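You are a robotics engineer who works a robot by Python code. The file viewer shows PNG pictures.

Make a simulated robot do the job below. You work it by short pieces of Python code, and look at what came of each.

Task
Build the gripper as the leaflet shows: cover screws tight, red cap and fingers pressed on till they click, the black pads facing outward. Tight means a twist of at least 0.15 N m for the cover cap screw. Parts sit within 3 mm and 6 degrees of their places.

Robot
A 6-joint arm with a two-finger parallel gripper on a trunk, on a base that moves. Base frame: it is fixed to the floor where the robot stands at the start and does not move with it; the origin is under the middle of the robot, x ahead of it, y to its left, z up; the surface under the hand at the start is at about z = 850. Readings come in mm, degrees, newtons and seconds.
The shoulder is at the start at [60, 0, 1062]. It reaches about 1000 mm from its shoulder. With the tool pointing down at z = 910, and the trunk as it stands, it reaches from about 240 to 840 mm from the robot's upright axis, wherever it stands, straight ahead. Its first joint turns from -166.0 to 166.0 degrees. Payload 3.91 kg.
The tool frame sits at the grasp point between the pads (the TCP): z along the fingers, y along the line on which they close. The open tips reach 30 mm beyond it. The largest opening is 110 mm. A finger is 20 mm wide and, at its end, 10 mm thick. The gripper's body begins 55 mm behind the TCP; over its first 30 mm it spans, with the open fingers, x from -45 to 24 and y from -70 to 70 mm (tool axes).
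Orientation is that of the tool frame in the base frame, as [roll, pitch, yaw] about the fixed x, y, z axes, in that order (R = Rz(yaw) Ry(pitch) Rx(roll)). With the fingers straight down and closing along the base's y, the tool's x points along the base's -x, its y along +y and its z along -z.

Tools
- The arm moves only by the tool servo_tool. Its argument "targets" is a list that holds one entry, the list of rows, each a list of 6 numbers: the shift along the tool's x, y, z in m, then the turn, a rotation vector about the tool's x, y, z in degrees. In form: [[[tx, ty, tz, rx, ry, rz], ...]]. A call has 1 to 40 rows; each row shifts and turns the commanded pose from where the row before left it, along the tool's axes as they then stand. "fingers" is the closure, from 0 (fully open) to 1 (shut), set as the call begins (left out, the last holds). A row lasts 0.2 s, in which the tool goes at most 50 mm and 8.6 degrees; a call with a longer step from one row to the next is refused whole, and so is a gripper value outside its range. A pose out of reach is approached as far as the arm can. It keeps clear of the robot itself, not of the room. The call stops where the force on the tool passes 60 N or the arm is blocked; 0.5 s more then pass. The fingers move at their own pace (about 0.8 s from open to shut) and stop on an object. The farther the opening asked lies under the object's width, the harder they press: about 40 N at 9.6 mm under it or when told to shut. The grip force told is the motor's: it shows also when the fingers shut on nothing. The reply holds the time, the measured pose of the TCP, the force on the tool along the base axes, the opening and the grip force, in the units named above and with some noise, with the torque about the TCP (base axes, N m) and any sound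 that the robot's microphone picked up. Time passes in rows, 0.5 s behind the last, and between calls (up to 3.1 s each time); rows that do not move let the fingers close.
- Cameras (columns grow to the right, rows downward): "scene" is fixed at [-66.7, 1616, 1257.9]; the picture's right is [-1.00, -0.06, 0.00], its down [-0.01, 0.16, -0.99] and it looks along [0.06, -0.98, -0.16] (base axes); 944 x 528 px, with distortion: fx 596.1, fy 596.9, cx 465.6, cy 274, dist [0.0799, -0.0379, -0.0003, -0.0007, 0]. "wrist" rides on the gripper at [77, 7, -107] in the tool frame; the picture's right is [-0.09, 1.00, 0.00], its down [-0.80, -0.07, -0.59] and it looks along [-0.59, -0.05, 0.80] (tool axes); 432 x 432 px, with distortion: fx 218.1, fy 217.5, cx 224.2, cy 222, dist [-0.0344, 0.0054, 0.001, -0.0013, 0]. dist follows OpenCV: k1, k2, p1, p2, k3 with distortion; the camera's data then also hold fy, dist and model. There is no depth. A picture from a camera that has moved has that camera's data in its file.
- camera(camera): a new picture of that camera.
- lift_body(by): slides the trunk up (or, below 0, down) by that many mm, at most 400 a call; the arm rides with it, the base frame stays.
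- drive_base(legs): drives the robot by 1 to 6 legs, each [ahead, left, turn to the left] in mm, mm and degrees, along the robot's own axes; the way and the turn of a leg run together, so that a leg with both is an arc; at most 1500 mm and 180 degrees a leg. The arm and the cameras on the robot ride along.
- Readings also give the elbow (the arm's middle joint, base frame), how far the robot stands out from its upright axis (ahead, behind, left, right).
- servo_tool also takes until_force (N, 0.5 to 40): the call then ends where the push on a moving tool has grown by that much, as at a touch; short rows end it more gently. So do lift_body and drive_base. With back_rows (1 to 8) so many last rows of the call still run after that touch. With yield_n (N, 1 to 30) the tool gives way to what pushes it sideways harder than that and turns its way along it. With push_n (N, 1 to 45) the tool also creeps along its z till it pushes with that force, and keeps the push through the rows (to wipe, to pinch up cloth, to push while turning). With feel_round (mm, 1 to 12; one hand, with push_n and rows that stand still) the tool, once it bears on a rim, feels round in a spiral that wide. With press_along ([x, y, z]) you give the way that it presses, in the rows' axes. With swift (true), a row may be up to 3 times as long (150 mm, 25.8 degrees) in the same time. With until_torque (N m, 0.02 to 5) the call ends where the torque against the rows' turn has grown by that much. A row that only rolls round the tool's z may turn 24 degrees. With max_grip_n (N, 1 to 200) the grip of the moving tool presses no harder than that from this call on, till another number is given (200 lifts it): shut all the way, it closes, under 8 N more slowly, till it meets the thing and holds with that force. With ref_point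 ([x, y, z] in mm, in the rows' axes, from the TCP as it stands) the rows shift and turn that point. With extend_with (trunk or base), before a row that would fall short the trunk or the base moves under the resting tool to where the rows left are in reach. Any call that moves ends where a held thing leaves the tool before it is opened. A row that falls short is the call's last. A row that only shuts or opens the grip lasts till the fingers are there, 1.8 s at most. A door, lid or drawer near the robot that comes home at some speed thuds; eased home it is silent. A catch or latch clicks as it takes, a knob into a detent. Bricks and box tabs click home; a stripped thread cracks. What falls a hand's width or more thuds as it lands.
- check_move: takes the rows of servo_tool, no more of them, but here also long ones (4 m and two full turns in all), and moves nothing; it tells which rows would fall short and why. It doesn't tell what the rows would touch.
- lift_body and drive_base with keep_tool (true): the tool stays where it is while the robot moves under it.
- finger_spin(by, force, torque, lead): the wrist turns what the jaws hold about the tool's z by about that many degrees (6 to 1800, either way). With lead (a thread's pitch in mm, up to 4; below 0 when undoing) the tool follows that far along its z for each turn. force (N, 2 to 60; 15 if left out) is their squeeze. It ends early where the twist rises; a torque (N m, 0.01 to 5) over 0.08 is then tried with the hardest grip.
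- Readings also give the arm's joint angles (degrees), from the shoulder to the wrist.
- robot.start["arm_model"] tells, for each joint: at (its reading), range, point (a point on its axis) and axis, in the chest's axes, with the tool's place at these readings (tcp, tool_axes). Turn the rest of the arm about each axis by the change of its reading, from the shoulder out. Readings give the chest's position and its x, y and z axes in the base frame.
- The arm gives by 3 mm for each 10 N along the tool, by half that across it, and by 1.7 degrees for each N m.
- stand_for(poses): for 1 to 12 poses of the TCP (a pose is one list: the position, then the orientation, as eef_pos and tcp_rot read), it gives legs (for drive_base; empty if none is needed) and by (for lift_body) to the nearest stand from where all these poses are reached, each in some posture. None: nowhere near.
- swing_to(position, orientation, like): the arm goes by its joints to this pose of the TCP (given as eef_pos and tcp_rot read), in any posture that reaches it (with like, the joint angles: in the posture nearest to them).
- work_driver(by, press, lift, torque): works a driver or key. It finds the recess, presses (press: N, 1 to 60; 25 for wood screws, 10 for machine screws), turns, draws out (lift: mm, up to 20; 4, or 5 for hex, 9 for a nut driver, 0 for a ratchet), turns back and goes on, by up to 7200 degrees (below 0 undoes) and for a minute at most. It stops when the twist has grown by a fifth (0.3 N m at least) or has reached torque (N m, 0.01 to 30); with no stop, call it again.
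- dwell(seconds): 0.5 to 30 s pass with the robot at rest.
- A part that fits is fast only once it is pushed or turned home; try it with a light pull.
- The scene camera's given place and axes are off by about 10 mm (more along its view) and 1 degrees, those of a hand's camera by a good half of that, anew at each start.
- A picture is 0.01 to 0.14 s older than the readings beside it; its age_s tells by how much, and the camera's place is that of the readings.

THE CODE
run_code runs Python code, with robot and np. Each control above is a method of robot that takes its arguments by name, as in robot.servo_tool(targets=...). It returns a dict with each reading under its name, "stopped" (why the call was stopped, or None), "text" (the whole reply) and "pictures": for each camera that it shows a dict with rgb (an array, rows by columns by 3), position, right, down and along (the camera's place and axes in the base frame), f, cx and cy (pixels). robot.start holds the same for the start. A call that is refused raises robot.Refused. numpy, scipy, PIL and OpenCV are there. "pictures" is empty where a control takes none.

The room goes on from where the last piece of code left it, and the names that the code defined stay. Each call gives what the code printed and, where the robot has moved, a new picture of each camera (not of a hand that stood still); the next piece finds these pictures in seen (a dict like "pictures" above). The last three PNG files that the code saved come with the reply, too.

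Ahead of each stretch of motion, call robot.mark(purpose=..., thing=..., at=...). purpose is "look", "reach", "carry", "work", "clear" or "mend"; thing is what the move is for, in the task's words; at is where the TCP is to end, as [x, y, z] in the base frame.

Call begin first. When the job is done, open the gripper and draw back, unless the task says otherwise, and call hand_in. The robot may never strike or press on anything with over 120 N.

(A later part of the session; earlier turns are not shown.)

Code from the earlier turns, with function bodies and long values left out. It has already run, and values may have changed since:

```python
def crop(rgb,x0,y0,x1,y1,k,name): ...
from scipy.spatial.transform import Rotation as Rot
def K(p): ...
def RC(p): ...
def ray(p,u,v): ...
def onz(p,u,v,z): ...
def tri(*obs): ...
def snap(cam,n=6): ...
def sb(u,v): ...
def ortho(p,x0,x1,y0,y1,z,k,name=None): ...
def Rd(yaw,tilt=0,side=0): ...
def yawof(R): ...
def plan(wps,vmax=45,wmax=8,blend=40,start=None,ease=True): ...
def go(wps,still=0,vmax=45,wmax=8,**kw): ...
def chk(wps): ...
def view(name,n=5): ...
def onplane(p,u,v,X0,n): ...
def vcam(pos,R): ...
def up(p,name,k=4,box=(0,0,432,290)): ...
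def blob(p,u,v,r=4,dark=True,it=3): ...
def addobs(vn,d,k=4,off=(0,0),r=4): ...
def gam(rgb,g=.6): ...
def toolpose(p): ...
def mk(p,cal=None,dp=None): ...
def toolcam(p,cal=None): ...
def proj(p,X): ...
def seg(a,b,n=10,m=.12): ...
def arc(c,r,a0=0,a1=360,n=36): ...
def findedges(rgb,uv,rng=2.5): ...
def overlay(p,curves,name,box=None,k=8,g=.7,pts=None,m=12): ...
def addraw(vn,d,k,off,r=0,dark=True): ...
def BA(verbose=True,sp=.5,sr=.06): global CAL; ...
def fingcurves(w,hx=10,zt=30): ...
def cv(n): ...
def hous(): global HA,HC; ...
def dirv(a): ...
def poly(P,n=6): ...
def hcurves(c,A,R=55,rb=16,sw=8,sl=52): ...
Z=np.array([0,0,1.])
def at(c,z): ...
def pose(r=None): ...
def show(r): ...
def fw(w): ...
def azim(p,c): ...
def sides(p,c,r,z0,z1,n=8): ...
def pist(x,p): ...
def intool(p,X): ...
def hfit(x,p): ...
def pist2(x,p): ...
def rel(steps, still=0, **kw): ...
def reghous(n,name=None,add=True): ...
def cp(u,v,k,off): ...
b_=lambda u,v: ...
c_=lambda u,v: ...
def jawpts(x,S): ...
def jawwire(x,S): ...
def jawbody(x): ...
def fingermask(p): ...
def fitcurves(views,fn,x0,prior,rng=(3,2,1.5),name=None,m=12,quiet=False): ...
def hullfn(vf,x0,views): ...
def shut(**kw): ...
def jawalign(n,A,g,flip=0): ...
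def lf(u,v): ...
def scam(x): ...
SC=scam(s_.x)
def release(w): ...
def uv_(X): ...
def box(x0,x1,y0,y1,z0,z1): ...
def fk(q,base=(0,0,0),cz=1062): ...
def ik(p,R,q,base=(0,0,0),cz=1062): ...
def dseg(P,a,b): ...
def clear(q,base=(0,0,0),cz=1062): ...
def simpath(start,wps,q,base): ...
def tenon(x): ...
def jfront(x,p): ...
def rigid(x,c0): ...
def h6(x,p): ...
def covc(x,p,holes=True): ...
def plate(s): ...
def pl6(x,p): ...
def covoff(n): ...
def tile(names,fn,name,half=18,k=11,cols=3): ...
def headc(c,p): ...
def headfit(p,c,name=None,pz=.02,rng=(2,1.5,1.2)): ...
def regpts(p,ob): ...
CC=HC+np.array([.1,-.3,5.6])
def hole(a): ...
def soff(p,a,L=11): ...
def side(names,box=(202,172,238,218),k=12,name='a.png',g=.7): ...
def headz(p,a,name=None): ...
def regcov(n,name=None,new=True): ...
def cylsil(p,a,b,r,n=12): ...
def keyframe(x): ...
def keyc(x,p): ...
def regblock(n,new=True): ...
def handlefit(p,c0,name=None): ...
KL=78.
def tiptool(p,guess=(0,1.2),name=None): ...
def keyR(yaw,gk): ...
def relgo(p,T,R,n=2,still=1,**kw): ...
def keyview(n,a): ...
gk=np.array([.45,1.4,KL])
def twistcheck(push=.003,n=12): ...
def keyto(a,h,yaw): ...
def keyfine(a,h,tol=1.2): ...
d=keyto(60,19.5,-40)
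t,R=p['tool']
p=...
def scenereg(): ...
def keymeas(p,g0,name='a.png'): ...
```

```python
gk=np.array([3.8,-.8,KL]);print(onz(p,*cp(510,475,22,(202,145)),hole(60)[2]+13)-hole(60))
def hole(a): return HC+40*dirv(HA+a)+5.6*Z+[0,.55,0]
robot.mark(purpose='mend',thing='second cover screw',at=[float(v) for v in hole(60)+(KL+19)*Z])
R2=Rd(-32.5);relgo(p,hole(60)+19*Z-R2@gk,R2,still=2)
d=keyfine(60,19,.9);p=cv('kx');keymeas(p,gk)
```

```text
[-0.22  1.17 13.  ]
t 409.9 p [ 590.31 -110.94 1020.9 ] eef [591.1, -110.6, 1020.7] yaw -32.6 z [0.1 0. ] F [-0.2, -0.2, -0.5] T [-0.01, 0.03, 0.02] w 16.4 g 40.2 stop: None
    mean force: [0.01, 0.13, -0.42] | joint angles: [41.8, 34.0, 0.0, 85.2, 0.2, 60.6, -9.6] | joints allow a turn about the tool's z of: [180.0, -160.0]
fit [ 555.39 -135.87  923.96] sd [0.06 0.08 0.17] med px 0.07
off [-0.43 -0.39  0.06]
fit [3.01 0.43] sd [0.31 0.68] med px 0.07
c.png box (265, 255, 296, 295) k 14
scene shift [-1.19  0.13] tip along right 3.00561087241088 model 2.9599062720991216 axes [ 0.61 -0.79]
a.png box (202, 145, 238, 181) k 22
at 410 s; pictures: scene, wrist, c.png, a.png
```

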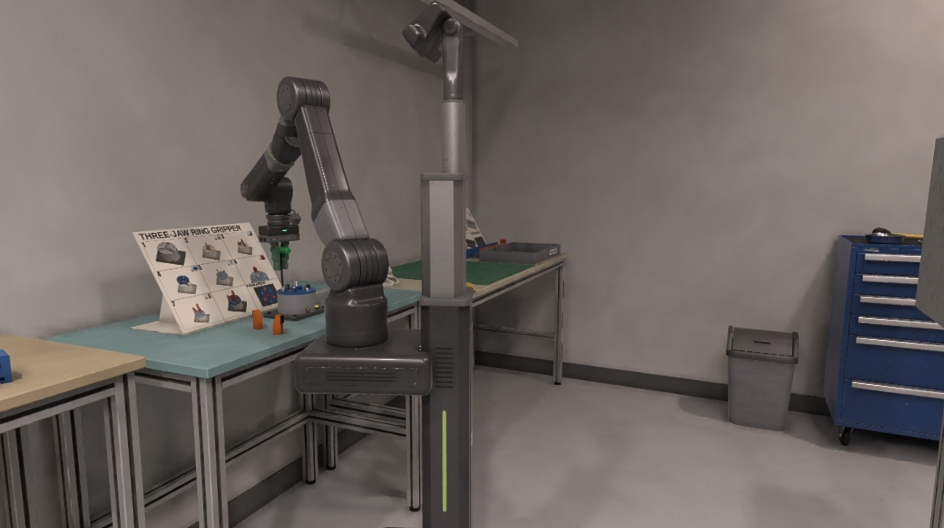

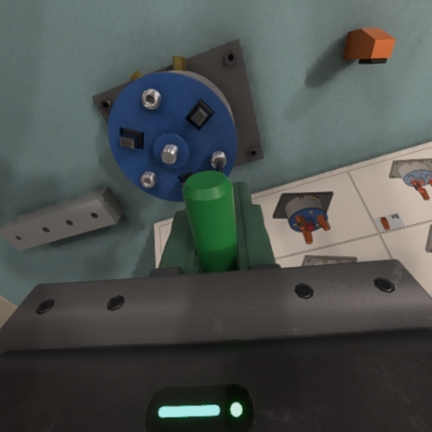

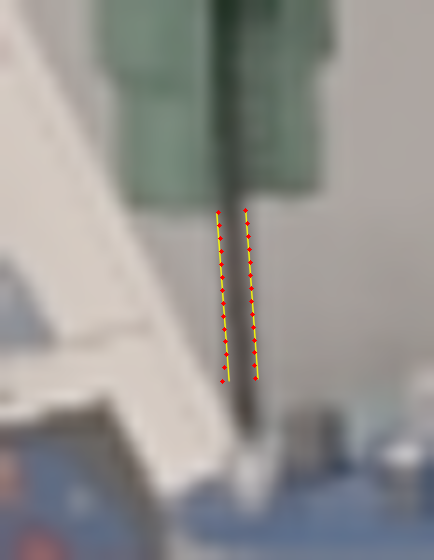

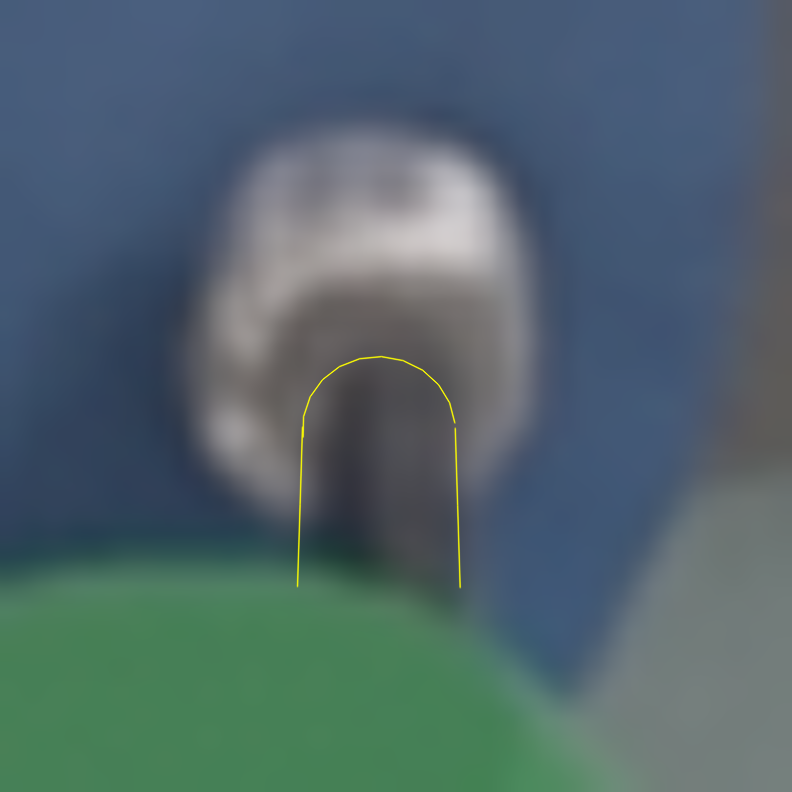

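```python
robot.mark(purpose='work',thing='second cover screw',at=[float(v) for v in hole(60)+(KL+6)*Z])
rel([(-.5,-.6,0,1)])
r=show(robot.work_driver(by=2160,press=10,lift=5,torque=.35));p=keyview('x2',60);keymeas(p,gk)
```

```text
t 410.6 p [ 590.94 -112.79 1020.45] eef [591.0, -111.4, 1020.3] yaw -32.5 z [0.1 0.1] F [0.7, -0.9, -0.4] T [-0.01, 0.03, 0.0] w 16.4 g 39.6 stop: None
    joint angles: [41.9, 34.0, 0.0, 85.2, 0.2, 60.6, -9.7] | joints allow a turn about the tool's z of: [180.0, -160.0]
t 465.1 p [ 588.3  -109.39 1020.73] eef [586.5, -108.8, 1021.4] yaw -173.9 z [-1.6 -0.1] F [0.4, 0.3, -1.0] T [-0.04, 0.0, -0.02] w 16.4 g 40.0 stop: None
    joint angles: [41.4, 34.0, 0.0, 85.6, -1.5, 61.4, 132.7] | turned: 807.0
fit [ 555.42 -135.25  923.41] sd [0.13 0.16 0.38] med px 0.05
[ 3.33  0.95 19.25]
b.png box (190, 130, 249, 191) k 14
c.png box (270, 245, 325, 300) k 18
fit [-6.3   0.18] sd [0.31 0.51] med px 0.14
c.png box (264, 255, 295, 295) k 14
scene shift [-1.13  0.14] tip along right -6.3031359586879105 model -3.8803979838966627 axes [-0.97  0.23]
a.png box (202, 145, 238, 181) k 22
at 465 s; pictures: scene, wrist, b.png, c.png, a.png
```

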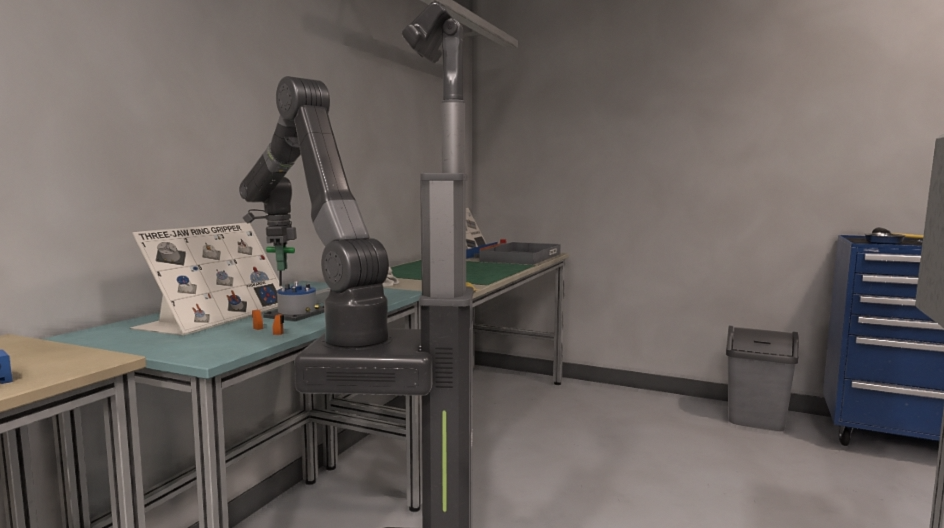

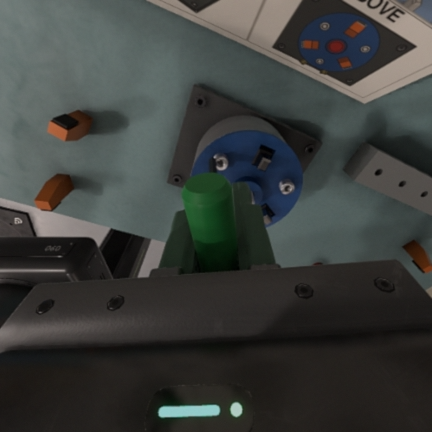

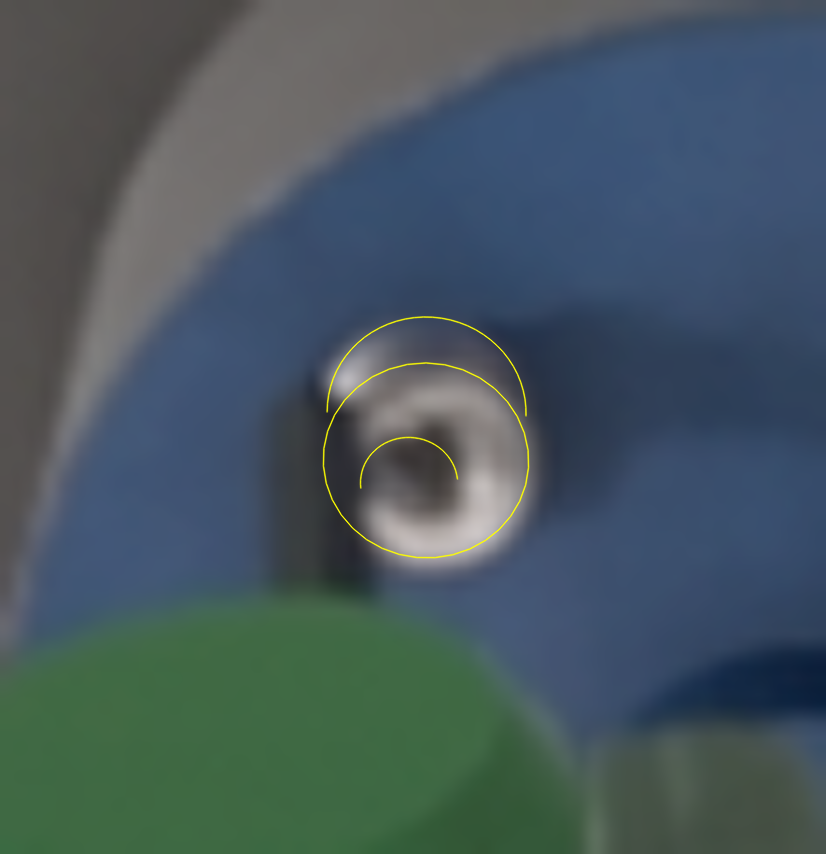

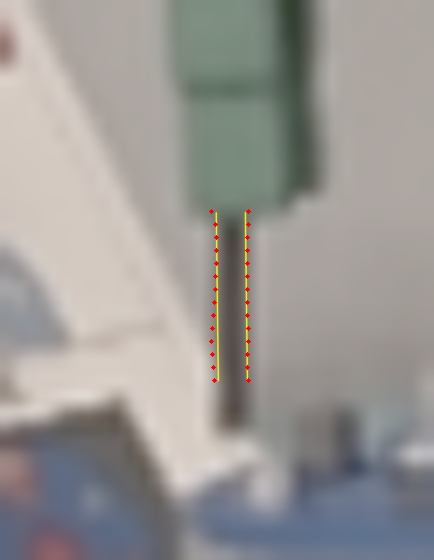

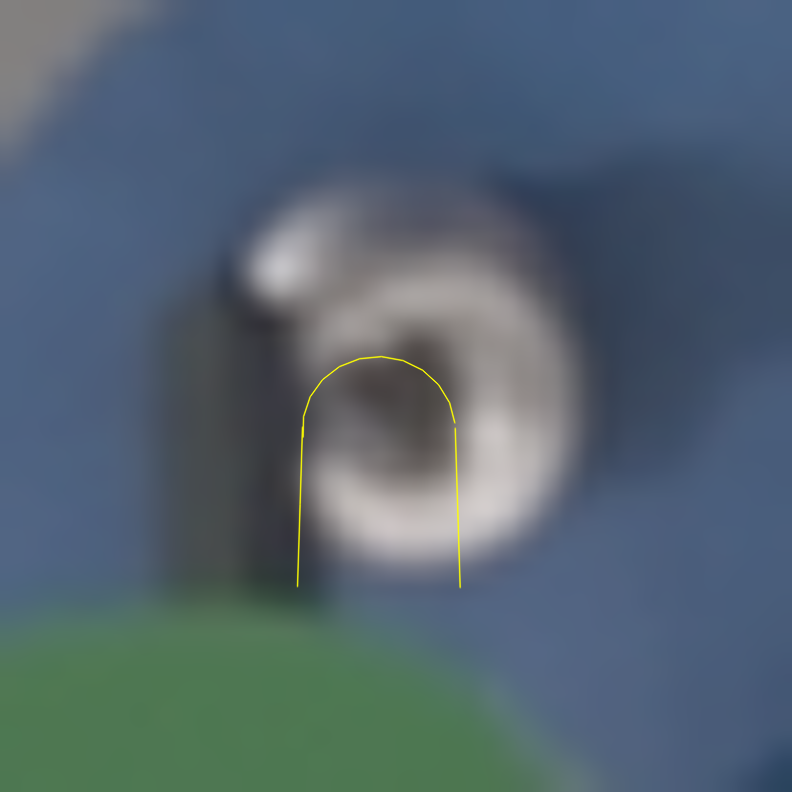

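```python
gk=np.array([5.8,-6.4,KL]);t,R=p['tool'];Y0=yawof(R);print(Y0)
Ra=R@Rot.from_euler('z',-264,degrees=True).as_matrix();R2=keyR(Y0+300+1,gk);T=hole(60)+16*Z-R2@gk
rows=[[0,0,0,0,0,-12]]+[[0,0,0,0,0,-24]]*10+[[0,0,0,0,0,-12]]+plan([(T,R2,12)],start=(t,Ra))+[[0.]*6]*2
show(robot.servo_tool(targets=[rows]))
d=keyfine(60,16,9);p=cv('kx');keymeas(p,gk)
```

```text
-173.8524933990237
t 469.5 p [ 582.69 -109.69 1017.05] eef [581.2, -106.8, 1017.9] yaw 127.4 z [-4.8  0.1] F [0.3, -0.2, -1.4] T [0.0, 0.0, 0.03] w 16.4 g 40.1 stop: None
    mean force: [-0.5, -0.29, -0.16] | joint angles: [40.9, 34.8, 0.0, 85.4, -3.5, 63.5, -166.9] | joints allow a turn about the tool's z of: [340.0, 0.0]
fit [ 555.04 -135.64  923.08] sd [0.09 0.07 0.18] med px 0.09
off [1.31 0.57 0.48]
fit [-6.72  0.18] sd [0.26 0.49] med px 0.05
c.png box (267, 256, 298, 296) k 14
scene shift [-1.13  0.15] tip along right -6.71814849483033 model -7.83451318807686 axes [-0.3   0.95]
a.png box (202, 145, 238, 181) k 22
at 469 s; pictures: scene, wrist, c.png, a.png
```

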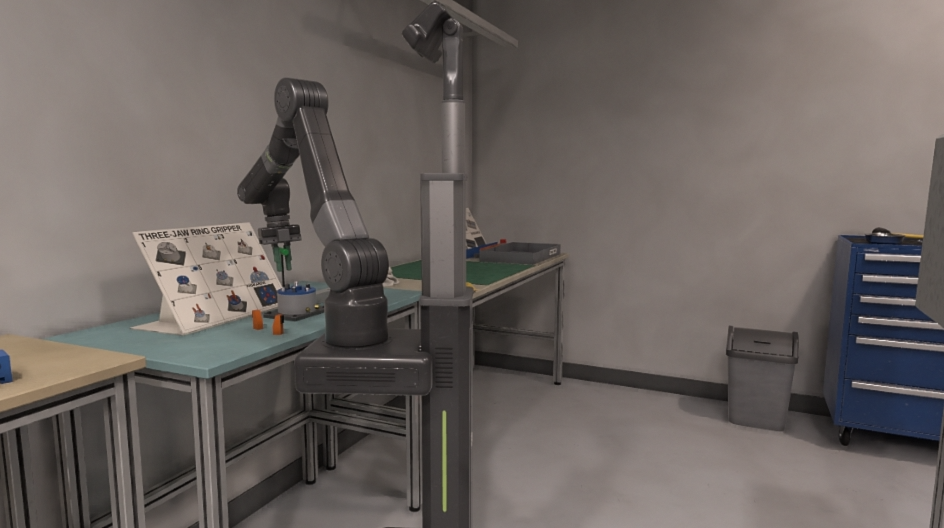

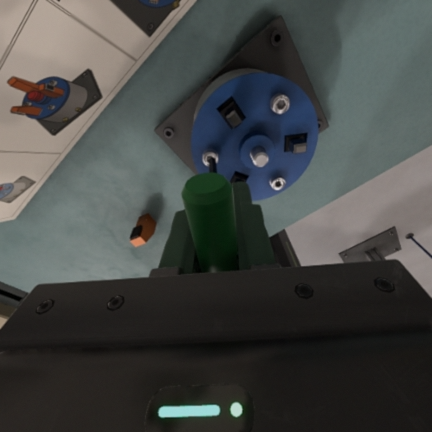

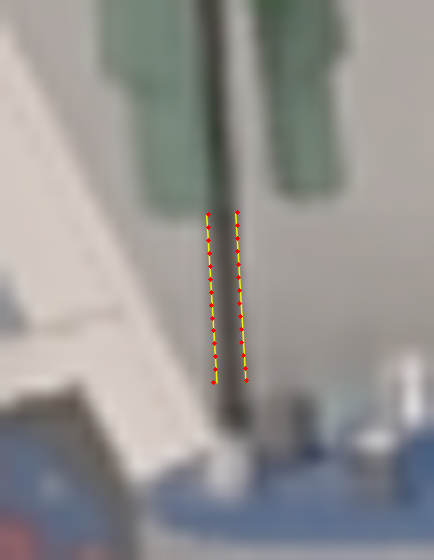

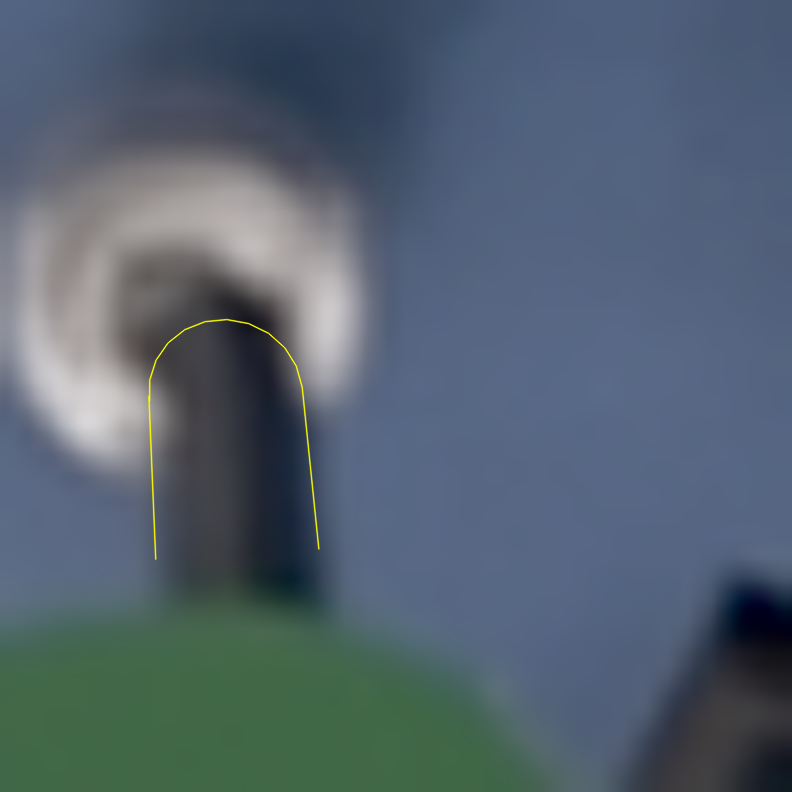

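```python
KL=81.;gk=np.array([6.3,-6.2,KL])
rel([(1.5,.55,0,2)],still=1)
d=keyfine(60,12.5,9);p=cv('kx');t,R=p['tool']
overlay(p,[arc(t+R@gk,2.9,yawof(R)+90,yawof(R)+270)]+headc(hole(60)+10.2*Z,p),'a.png',m=12)
if np.hypot(*d[:2])<1.0:
    rel([(d[0]*.5,d[1]*.5,-1,1),(0,0,-9,6)],until_force=3)
    p=keyview('x3',60)
```

```text
t 470.1 p [ 584.47 -108.59 1015.65] eef [585.5, -108.6, 1017.0] yaw 127.4 z [-4.7  0.1] F [0.1, -0.1, 0.4] T [0.0, -0.02, -0.01] w 16.4 g 39.9 stop: None
    joint angles: [40.8, 35.0, 0.0, 85.1, -3.4, 63.6, -166.7] | joints allow a turn about the tool's z of: [340.0, 0.0]
fit [ 554.85 -134.44  922.03] sd [0.1  0.07 0.19] med px 0.13
off [-0.62  1.24  0.32]
a.png box (192, 138, 231, 180) k 14
at 470 s; pictures: scene, wrist, a.png
```

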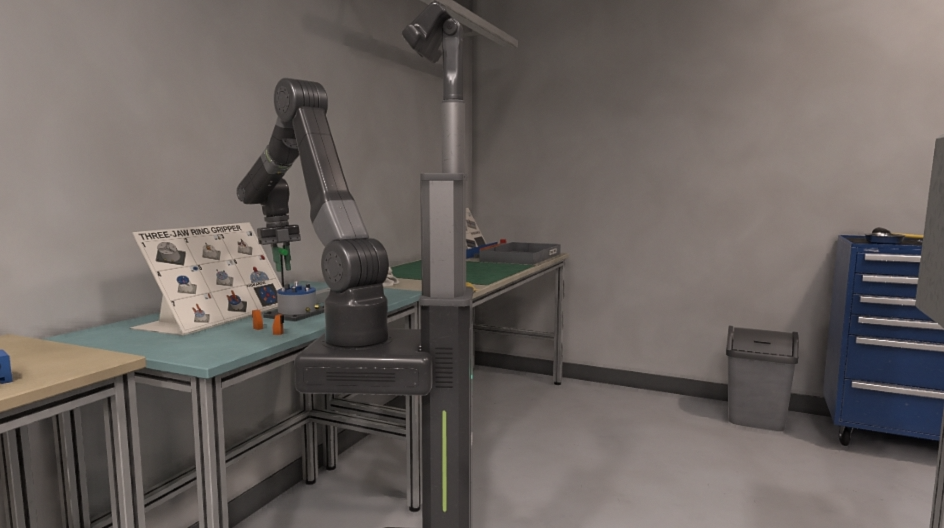

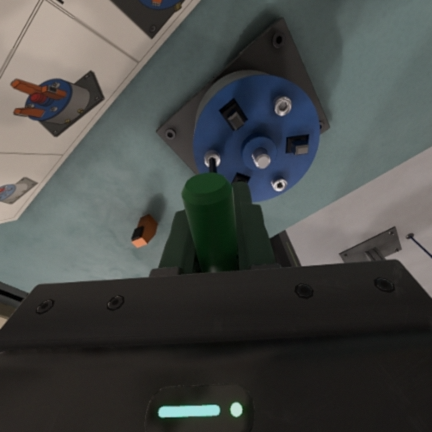

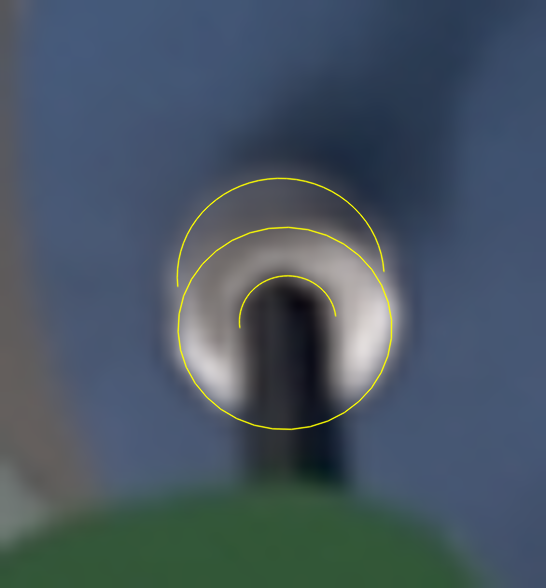

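```python
rel([(-.2,.3,-1,1),(0,0,-9,6)],until_force=3)
p=keyview('x3',60)
```

```text
t 471.5 p [ 584.73 -108.8  1013.93] eef [583.7, -107.4, 1013.2] yaw 127.3 z [-4.7  0.1] F [-0.6, -0.2, -1.4] T [0.0, 0.04, 0.02] w 16.4 g 40.2 stop: stopped in row 5: the force on the tool changed by as much as was asked; the commanded pose now lies on the row's line, as far along as the tool got
    joint angles: [40.7, 35.2, 0.0, 85.4, -3.4, 63.1, -166.7] | joints allow a turn about the tool's z of: [330.0, 0.0] | stopped in row 5: the force on the tool changed by as much as was asked; the commanded pose now lies on the row's line, as far along as the tool got
fit [ 555.17 -135.15  923.59] sd [0.1  0.07 0.18] med px 0.13
[ 0.59 -0.77  8.9 ]
b.png box (182, 128, 241, 190) k 14
c.png box (270, 245, 325, 300) k 18
at 472 s; pictures: scene, wrist, b.png, c.png
```

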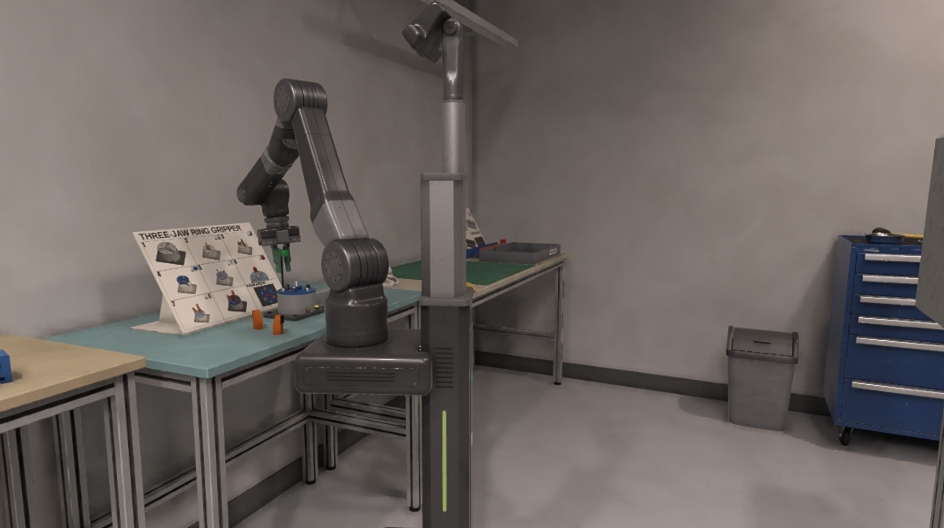

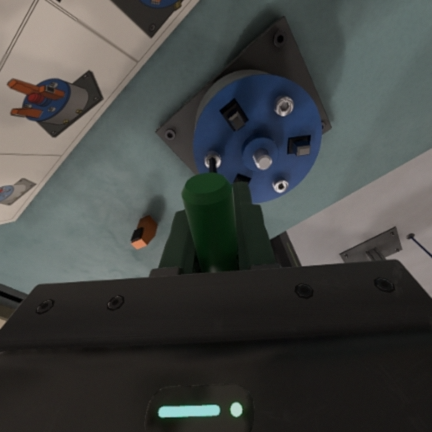

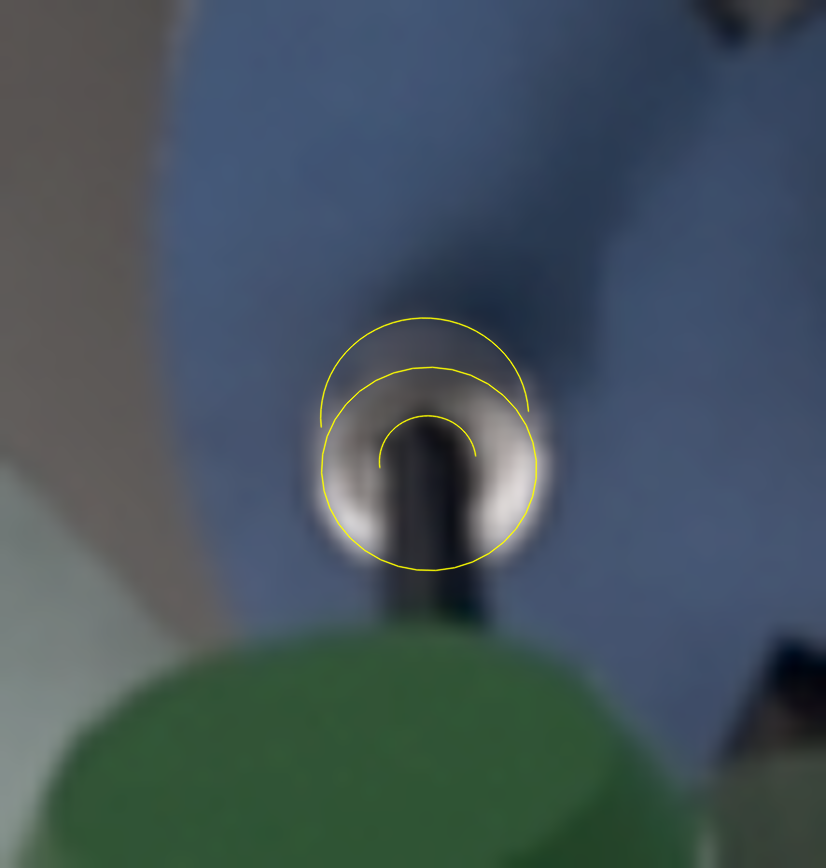

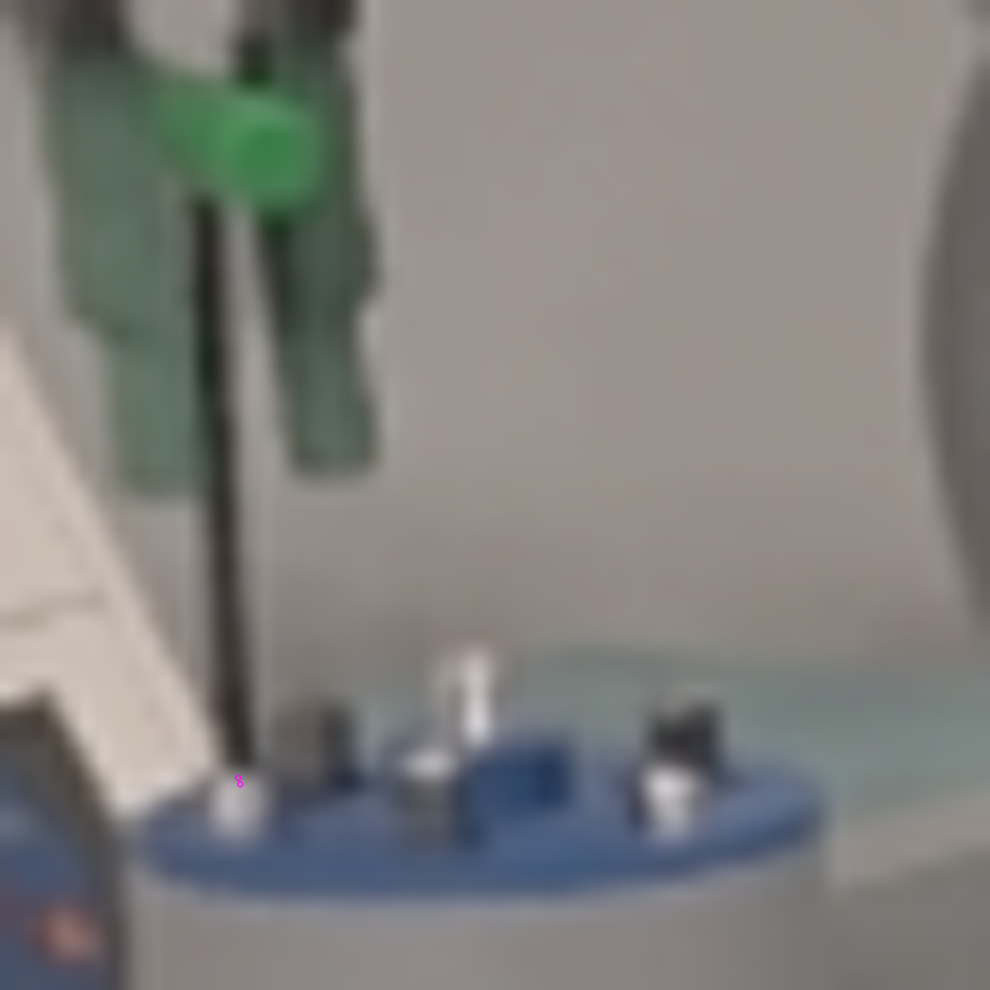

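```python
def seat(n=14,step=5,push=4):
    k=gk-[0,0,-27];k=k/np.linalg.norm(k)
    return show(robot.servo_tool(targets=[[[0,0,0]+[float(v) for v in step*k]]*n],ref_point=[float(v) for v in gk],push_n=push,press_along=[float(v) for v in k]))
seat();p=keyview('x4',60)
```

```text
t 474.7 p [ 586.14 -106.63 1008.02] eef [587.2, -104.9, 1009.8] yaw 57.1 z [-0.8  4. ] F [1.8, 1.0, 1.1] T [0.09, -0.11, 0.0] w 16.4 g 40.6 stop: None
    joint angles: [42.7, 35.6, 0.0, 84.5, 2.7, 63.2, -101.3] | joints allow a turn about the tool's z of: [270.0, -70.0]
fit [ 556.   -135.5   922.73] sd [0.04 0.04 0.1 ] med px 0.07
[-0.23 -0.13  3.87]
b.png box (182, 129, 241, 192) k 14
c.png box (270, 245, 325, 300) k 18
at 475 s; pictures: scene, wrist, b.png, c.png
```

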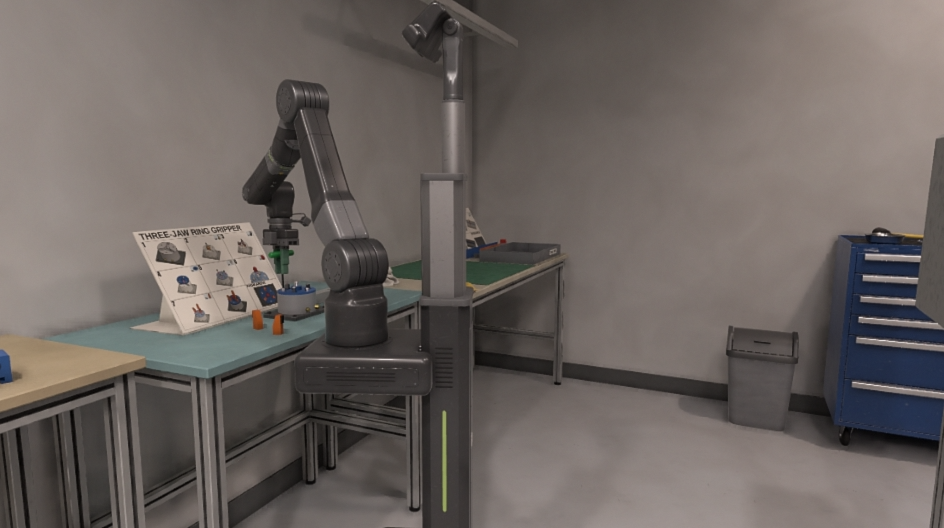

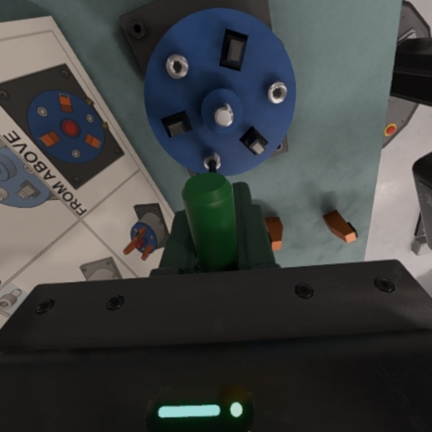

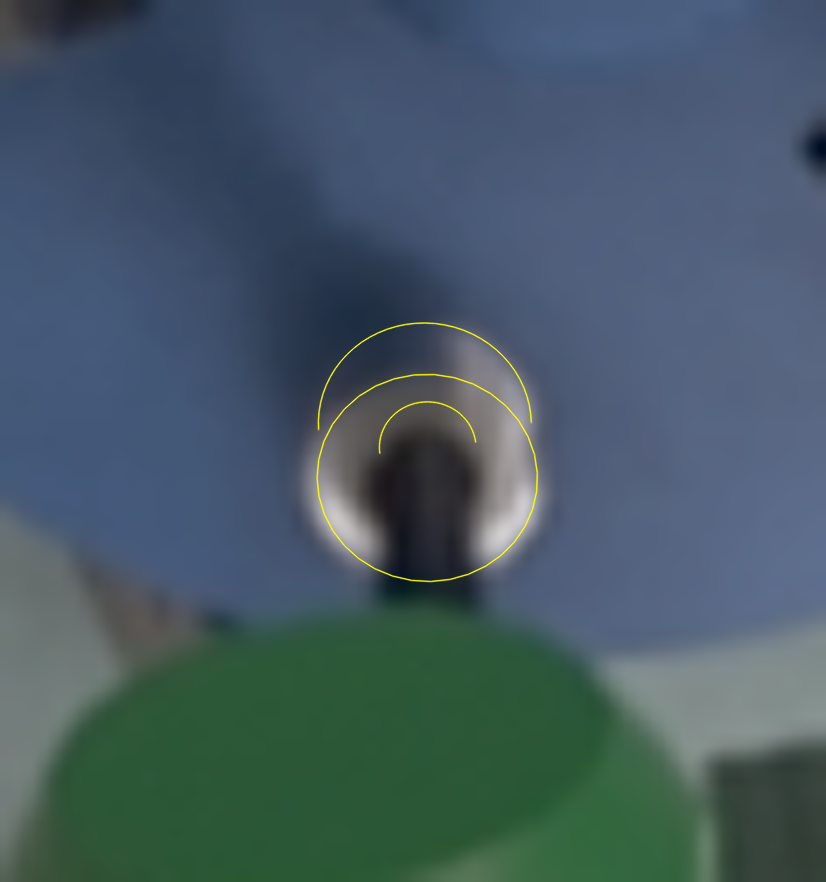

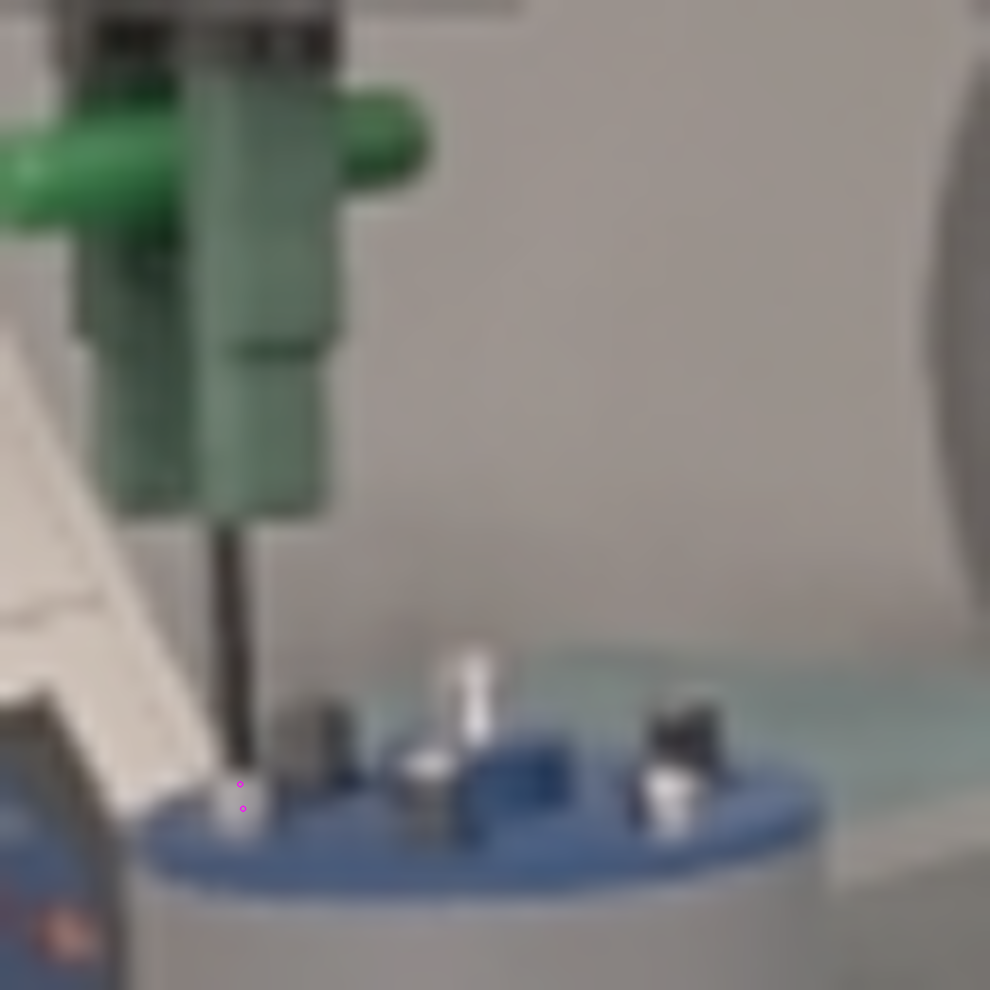

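```python
t,R=p['tool'];R2=Rd(yawof(R)-36);T=at(hole(60)+[-.2,-.2,0],t[2]-1.0)
rows=plan([(T,R2)],wmax=6,start=(t,R),ease=False)+[[0,0,.00003,0,0,8]]*28
r=show(robot.servo_tool(targets=[rows],until_torque=.3))
gk=np.array([0,0,KL]);p=keyview('x5',60)
```

```text
t 482.1 p [ 588.58 -108.79 1008.57] eef [587.2, -108.2, 1007.6] yaw 157.0 z [-0.3  0.2] F [0.9, 0.2, 2.3] T [0.06, -0.06, 0.0] w 16.4 g 40.2 stop: None
    joint angles: [41.8, 34.8, 0.0, 86.6, 0.0, 58.9, 160.7] | joints allow a turn about the tool's z of: [10.0, -330.0]
fit [ 555.39 -134.41  924.47] sd [0.11 0.1  0.24] med px 0.10
[1.8  0.   3.09]
b.png box (191, 138, 250, 199) k 14
c.png box (270, 245, 325, 300) k 18
at 482 s; pictures: scene, wrist, b.png, c.png
```

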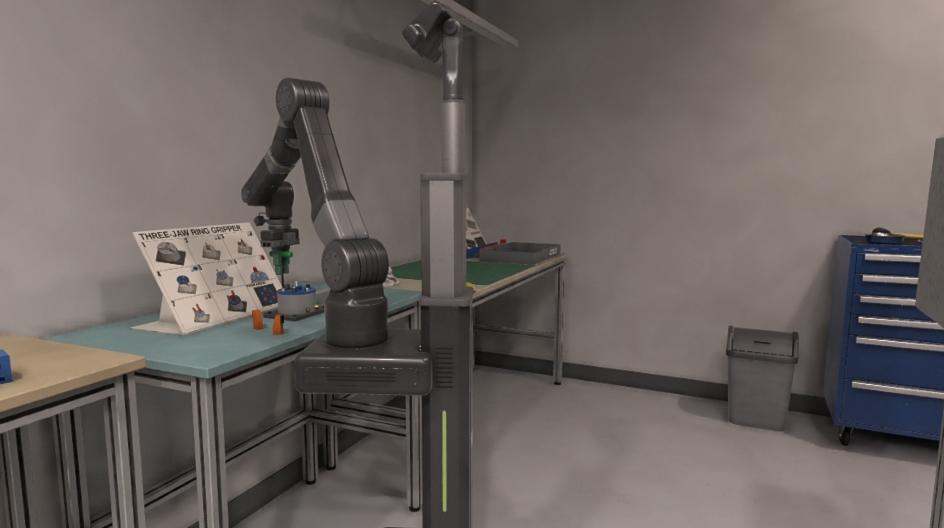

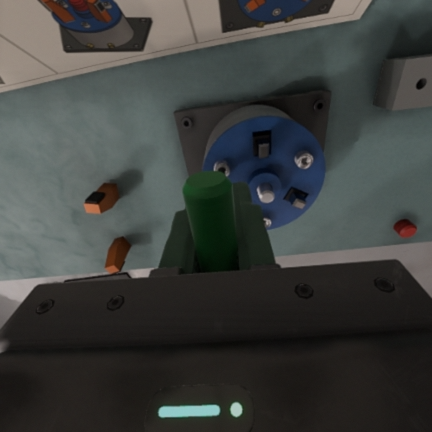

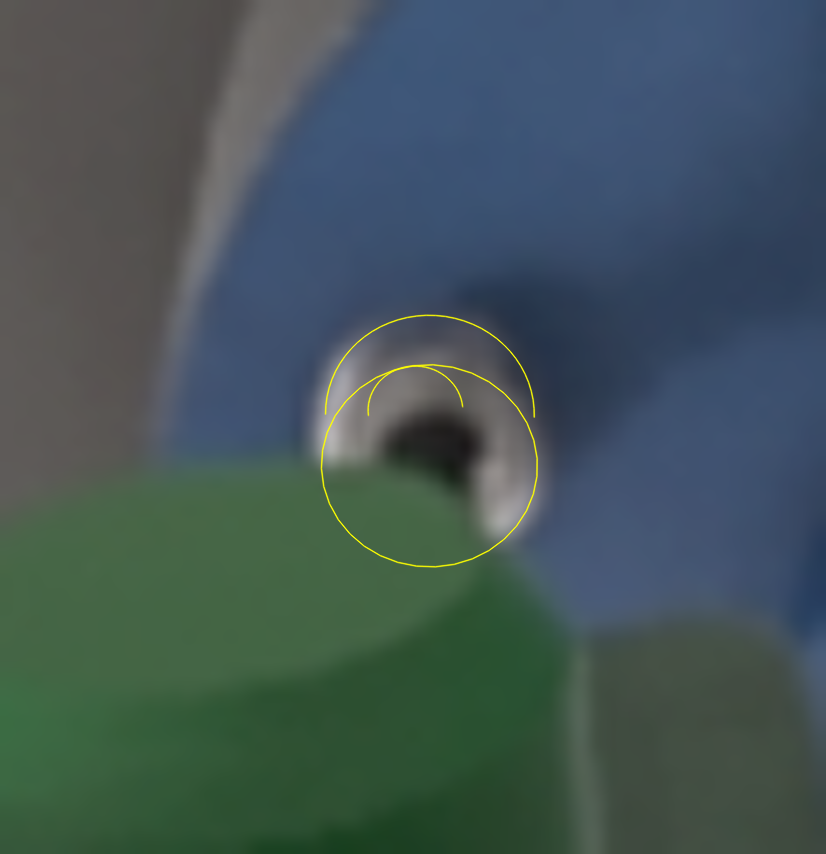

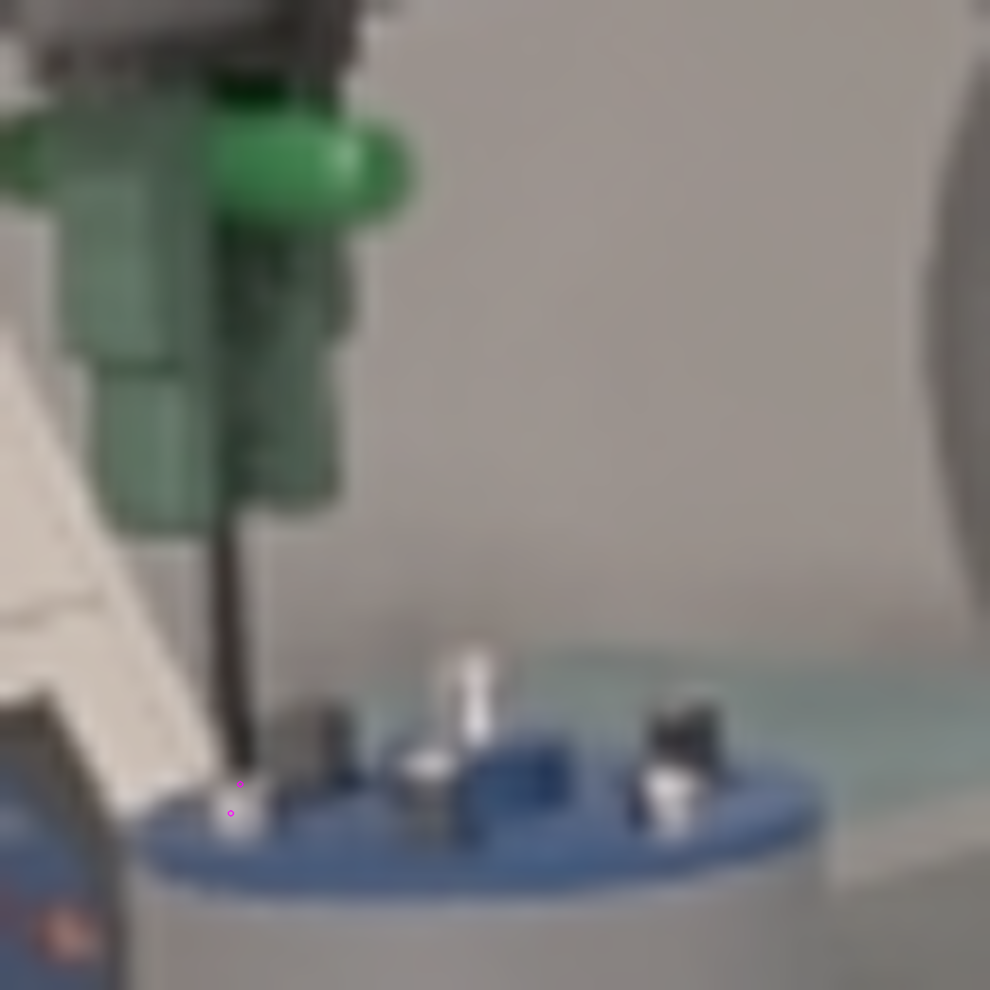

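```python
t,R=p['tool'];s_=R.T@np.array([-2.1,0,0])/1000
rows=[[float(s_[0]),float(s_[1]),0,0,0,0],[0,0,0,0,0,0],[0,0,-.004,0,0,0],[0,0,-.005,0,0,0],[0,0,0,0,0,0],[0,0,0,0,0,-12]]+[[0,0,0,0,0,-23.2]]*12+[[0,0,0,0,0,-12]]+[[0.]*6]
show(robot.servo_tool(targets=[rows]))
d=keyfine(60,11.5,9);p=cv('kx');keymeas(p,gk)
```

```text
t 486.3 p [ 585.53 -110.72 1016.52] eef [584.3, -109.5, 1017.3] yaw 99.6 z [-0.2  0.2] F [0.4, 0.2, -1.3] T [-0.02, 0.0, 0.01] w 16.4 g 39.9 stop: None
    joint angles: [42.1, 33.9, 0.0, 86.4, 0.0, 59.9, -142.1] | joints allow a turn about the tool's z of: [310.0, -30.0]
fit [ 556.71 -135.86  924.36] sd [0.06 0.06 0.15] med px 0.09
off [2.44 0.62 0.34]
fit [ 0.81 -0.03] sd [0.26 0.46] med px 0.06
c.png box (267, 257, 298, 298) k 14
scene shift [-1.13  0.14] tip along right 0.8115004809070748 model 0.0 axes [0.17 0.98]
a.png box (202, 145, 238, 181) k 22
at 486 s; pictures: scene, wrist, c.png, a.png
```

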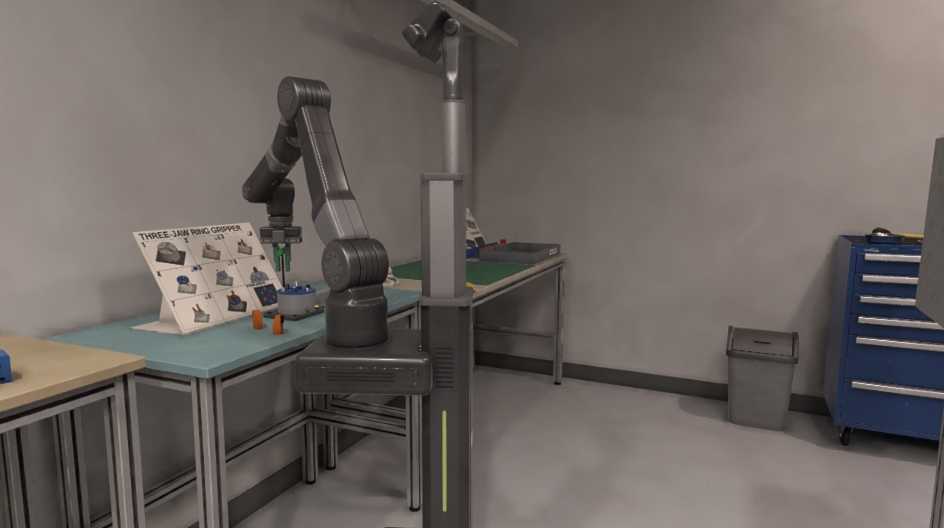

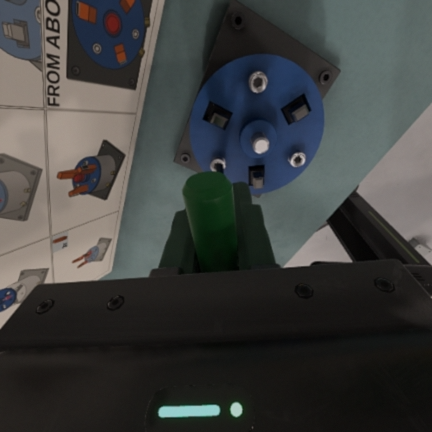

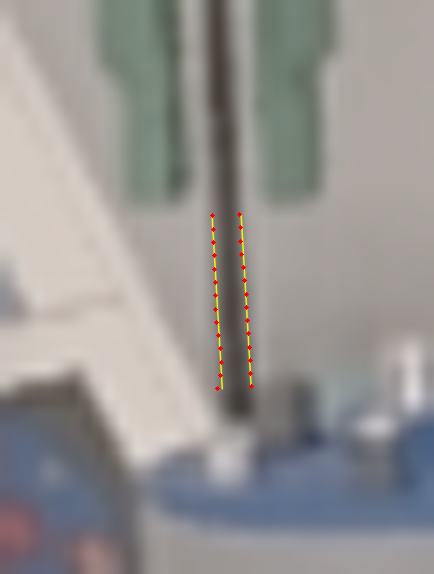

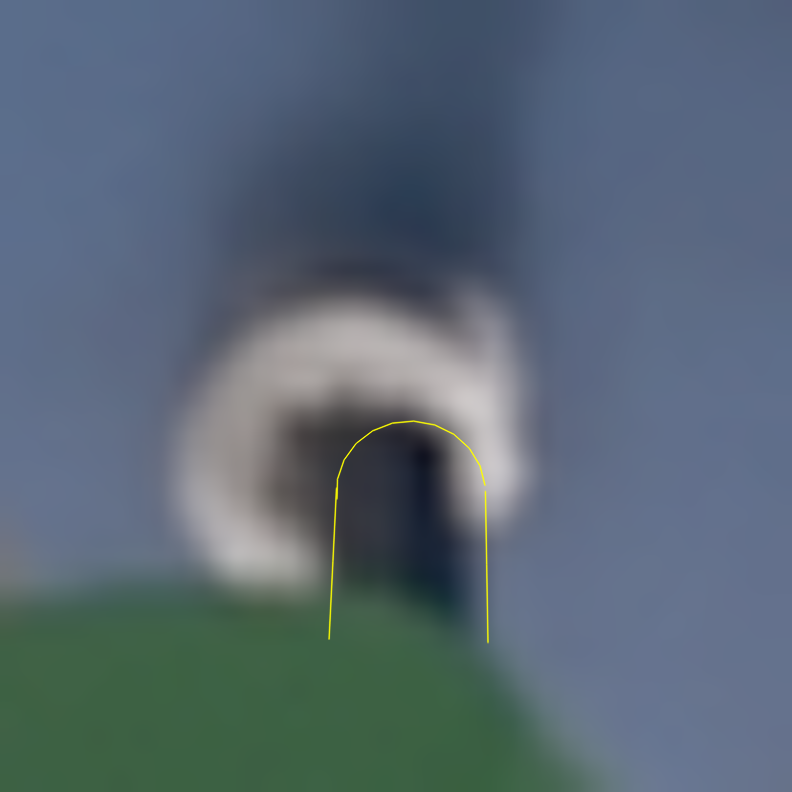

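```python
gk=np.array([0,-.5,KL])
rel([(1.6,.3,0,2)],still=1)
d=keyfine(60,11.5,9);p=cv('kx');t,R=p['tool']
overlay(p,[arc(t+R@gk,2.9,yawof(R)+90,yawof(R)+270)]+headc(hole(60)+8.7*Z,p),'a.png',m=12)
if np.hypot(*d[:2])<1.2:
    rel([(d[0]*.5,d[1]*.5,-1,1),(0,0,-10,7)],until_force=3)
    p=keyview('x6',60)
```

```text
t 487.1 p [ 586.79 -108.94 1015.84] eef [585.3, -108.9, 1017.3] yaw 99.4 z [-0.1  0.2] F [-0.6, 0.6, -0.4] T [0.01, 0.01, 0.0] w 16.4 g 40.6 stop: None
    joint angles: [41.9, 34.0, 0.0, 86.3, 0.0, 60.0, -141.7] | joints allow a turn about the tool's z of: [310.0, -30.0]
fit [ 556.25 -134.51  923.66] sd [0.07 0.05 0.15] med px 0.08
off [ 0.16 -0.03  0.32]
a.png box (199, 143, 238, 184) k 14
t 488.7 p [ 586.84 -110.24 1013.17] eef [586.2, -109.6, 1012.4] yaw 99.4 z [-0.2  0.2] F [-0.9, 0.5, -0.2] T [-0.01, -0.01, 0.0] w 16.4 g 40.2 stop: stopped in row 5: the force on the tool changed by as much as was asked; the commanded pose now lies on the row's line, as far along as the tool got
    joint angles: [42.0, 34.4, 0.0, 86.2, 0.0, 59.6, -141.8] | joints allow a turn about the tool's z of: [310.0, -30.0] | stopped in row 5: the force on the tool changed by as much as was asked; the commanded pose now lies on the row's line, as far along as the tool got
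fit [ 555.75 -134.88  924.49] sd [0.06 0.06 0.14] med px 0.07
[ 0.28 -0.97  7.68]
b.png box (190, 135, 249, 197) k 14
c.png box (270, 245, 325, 300) k 18
at 489 s; pictures: scene, wrist, a.png, b.png, c.png
```

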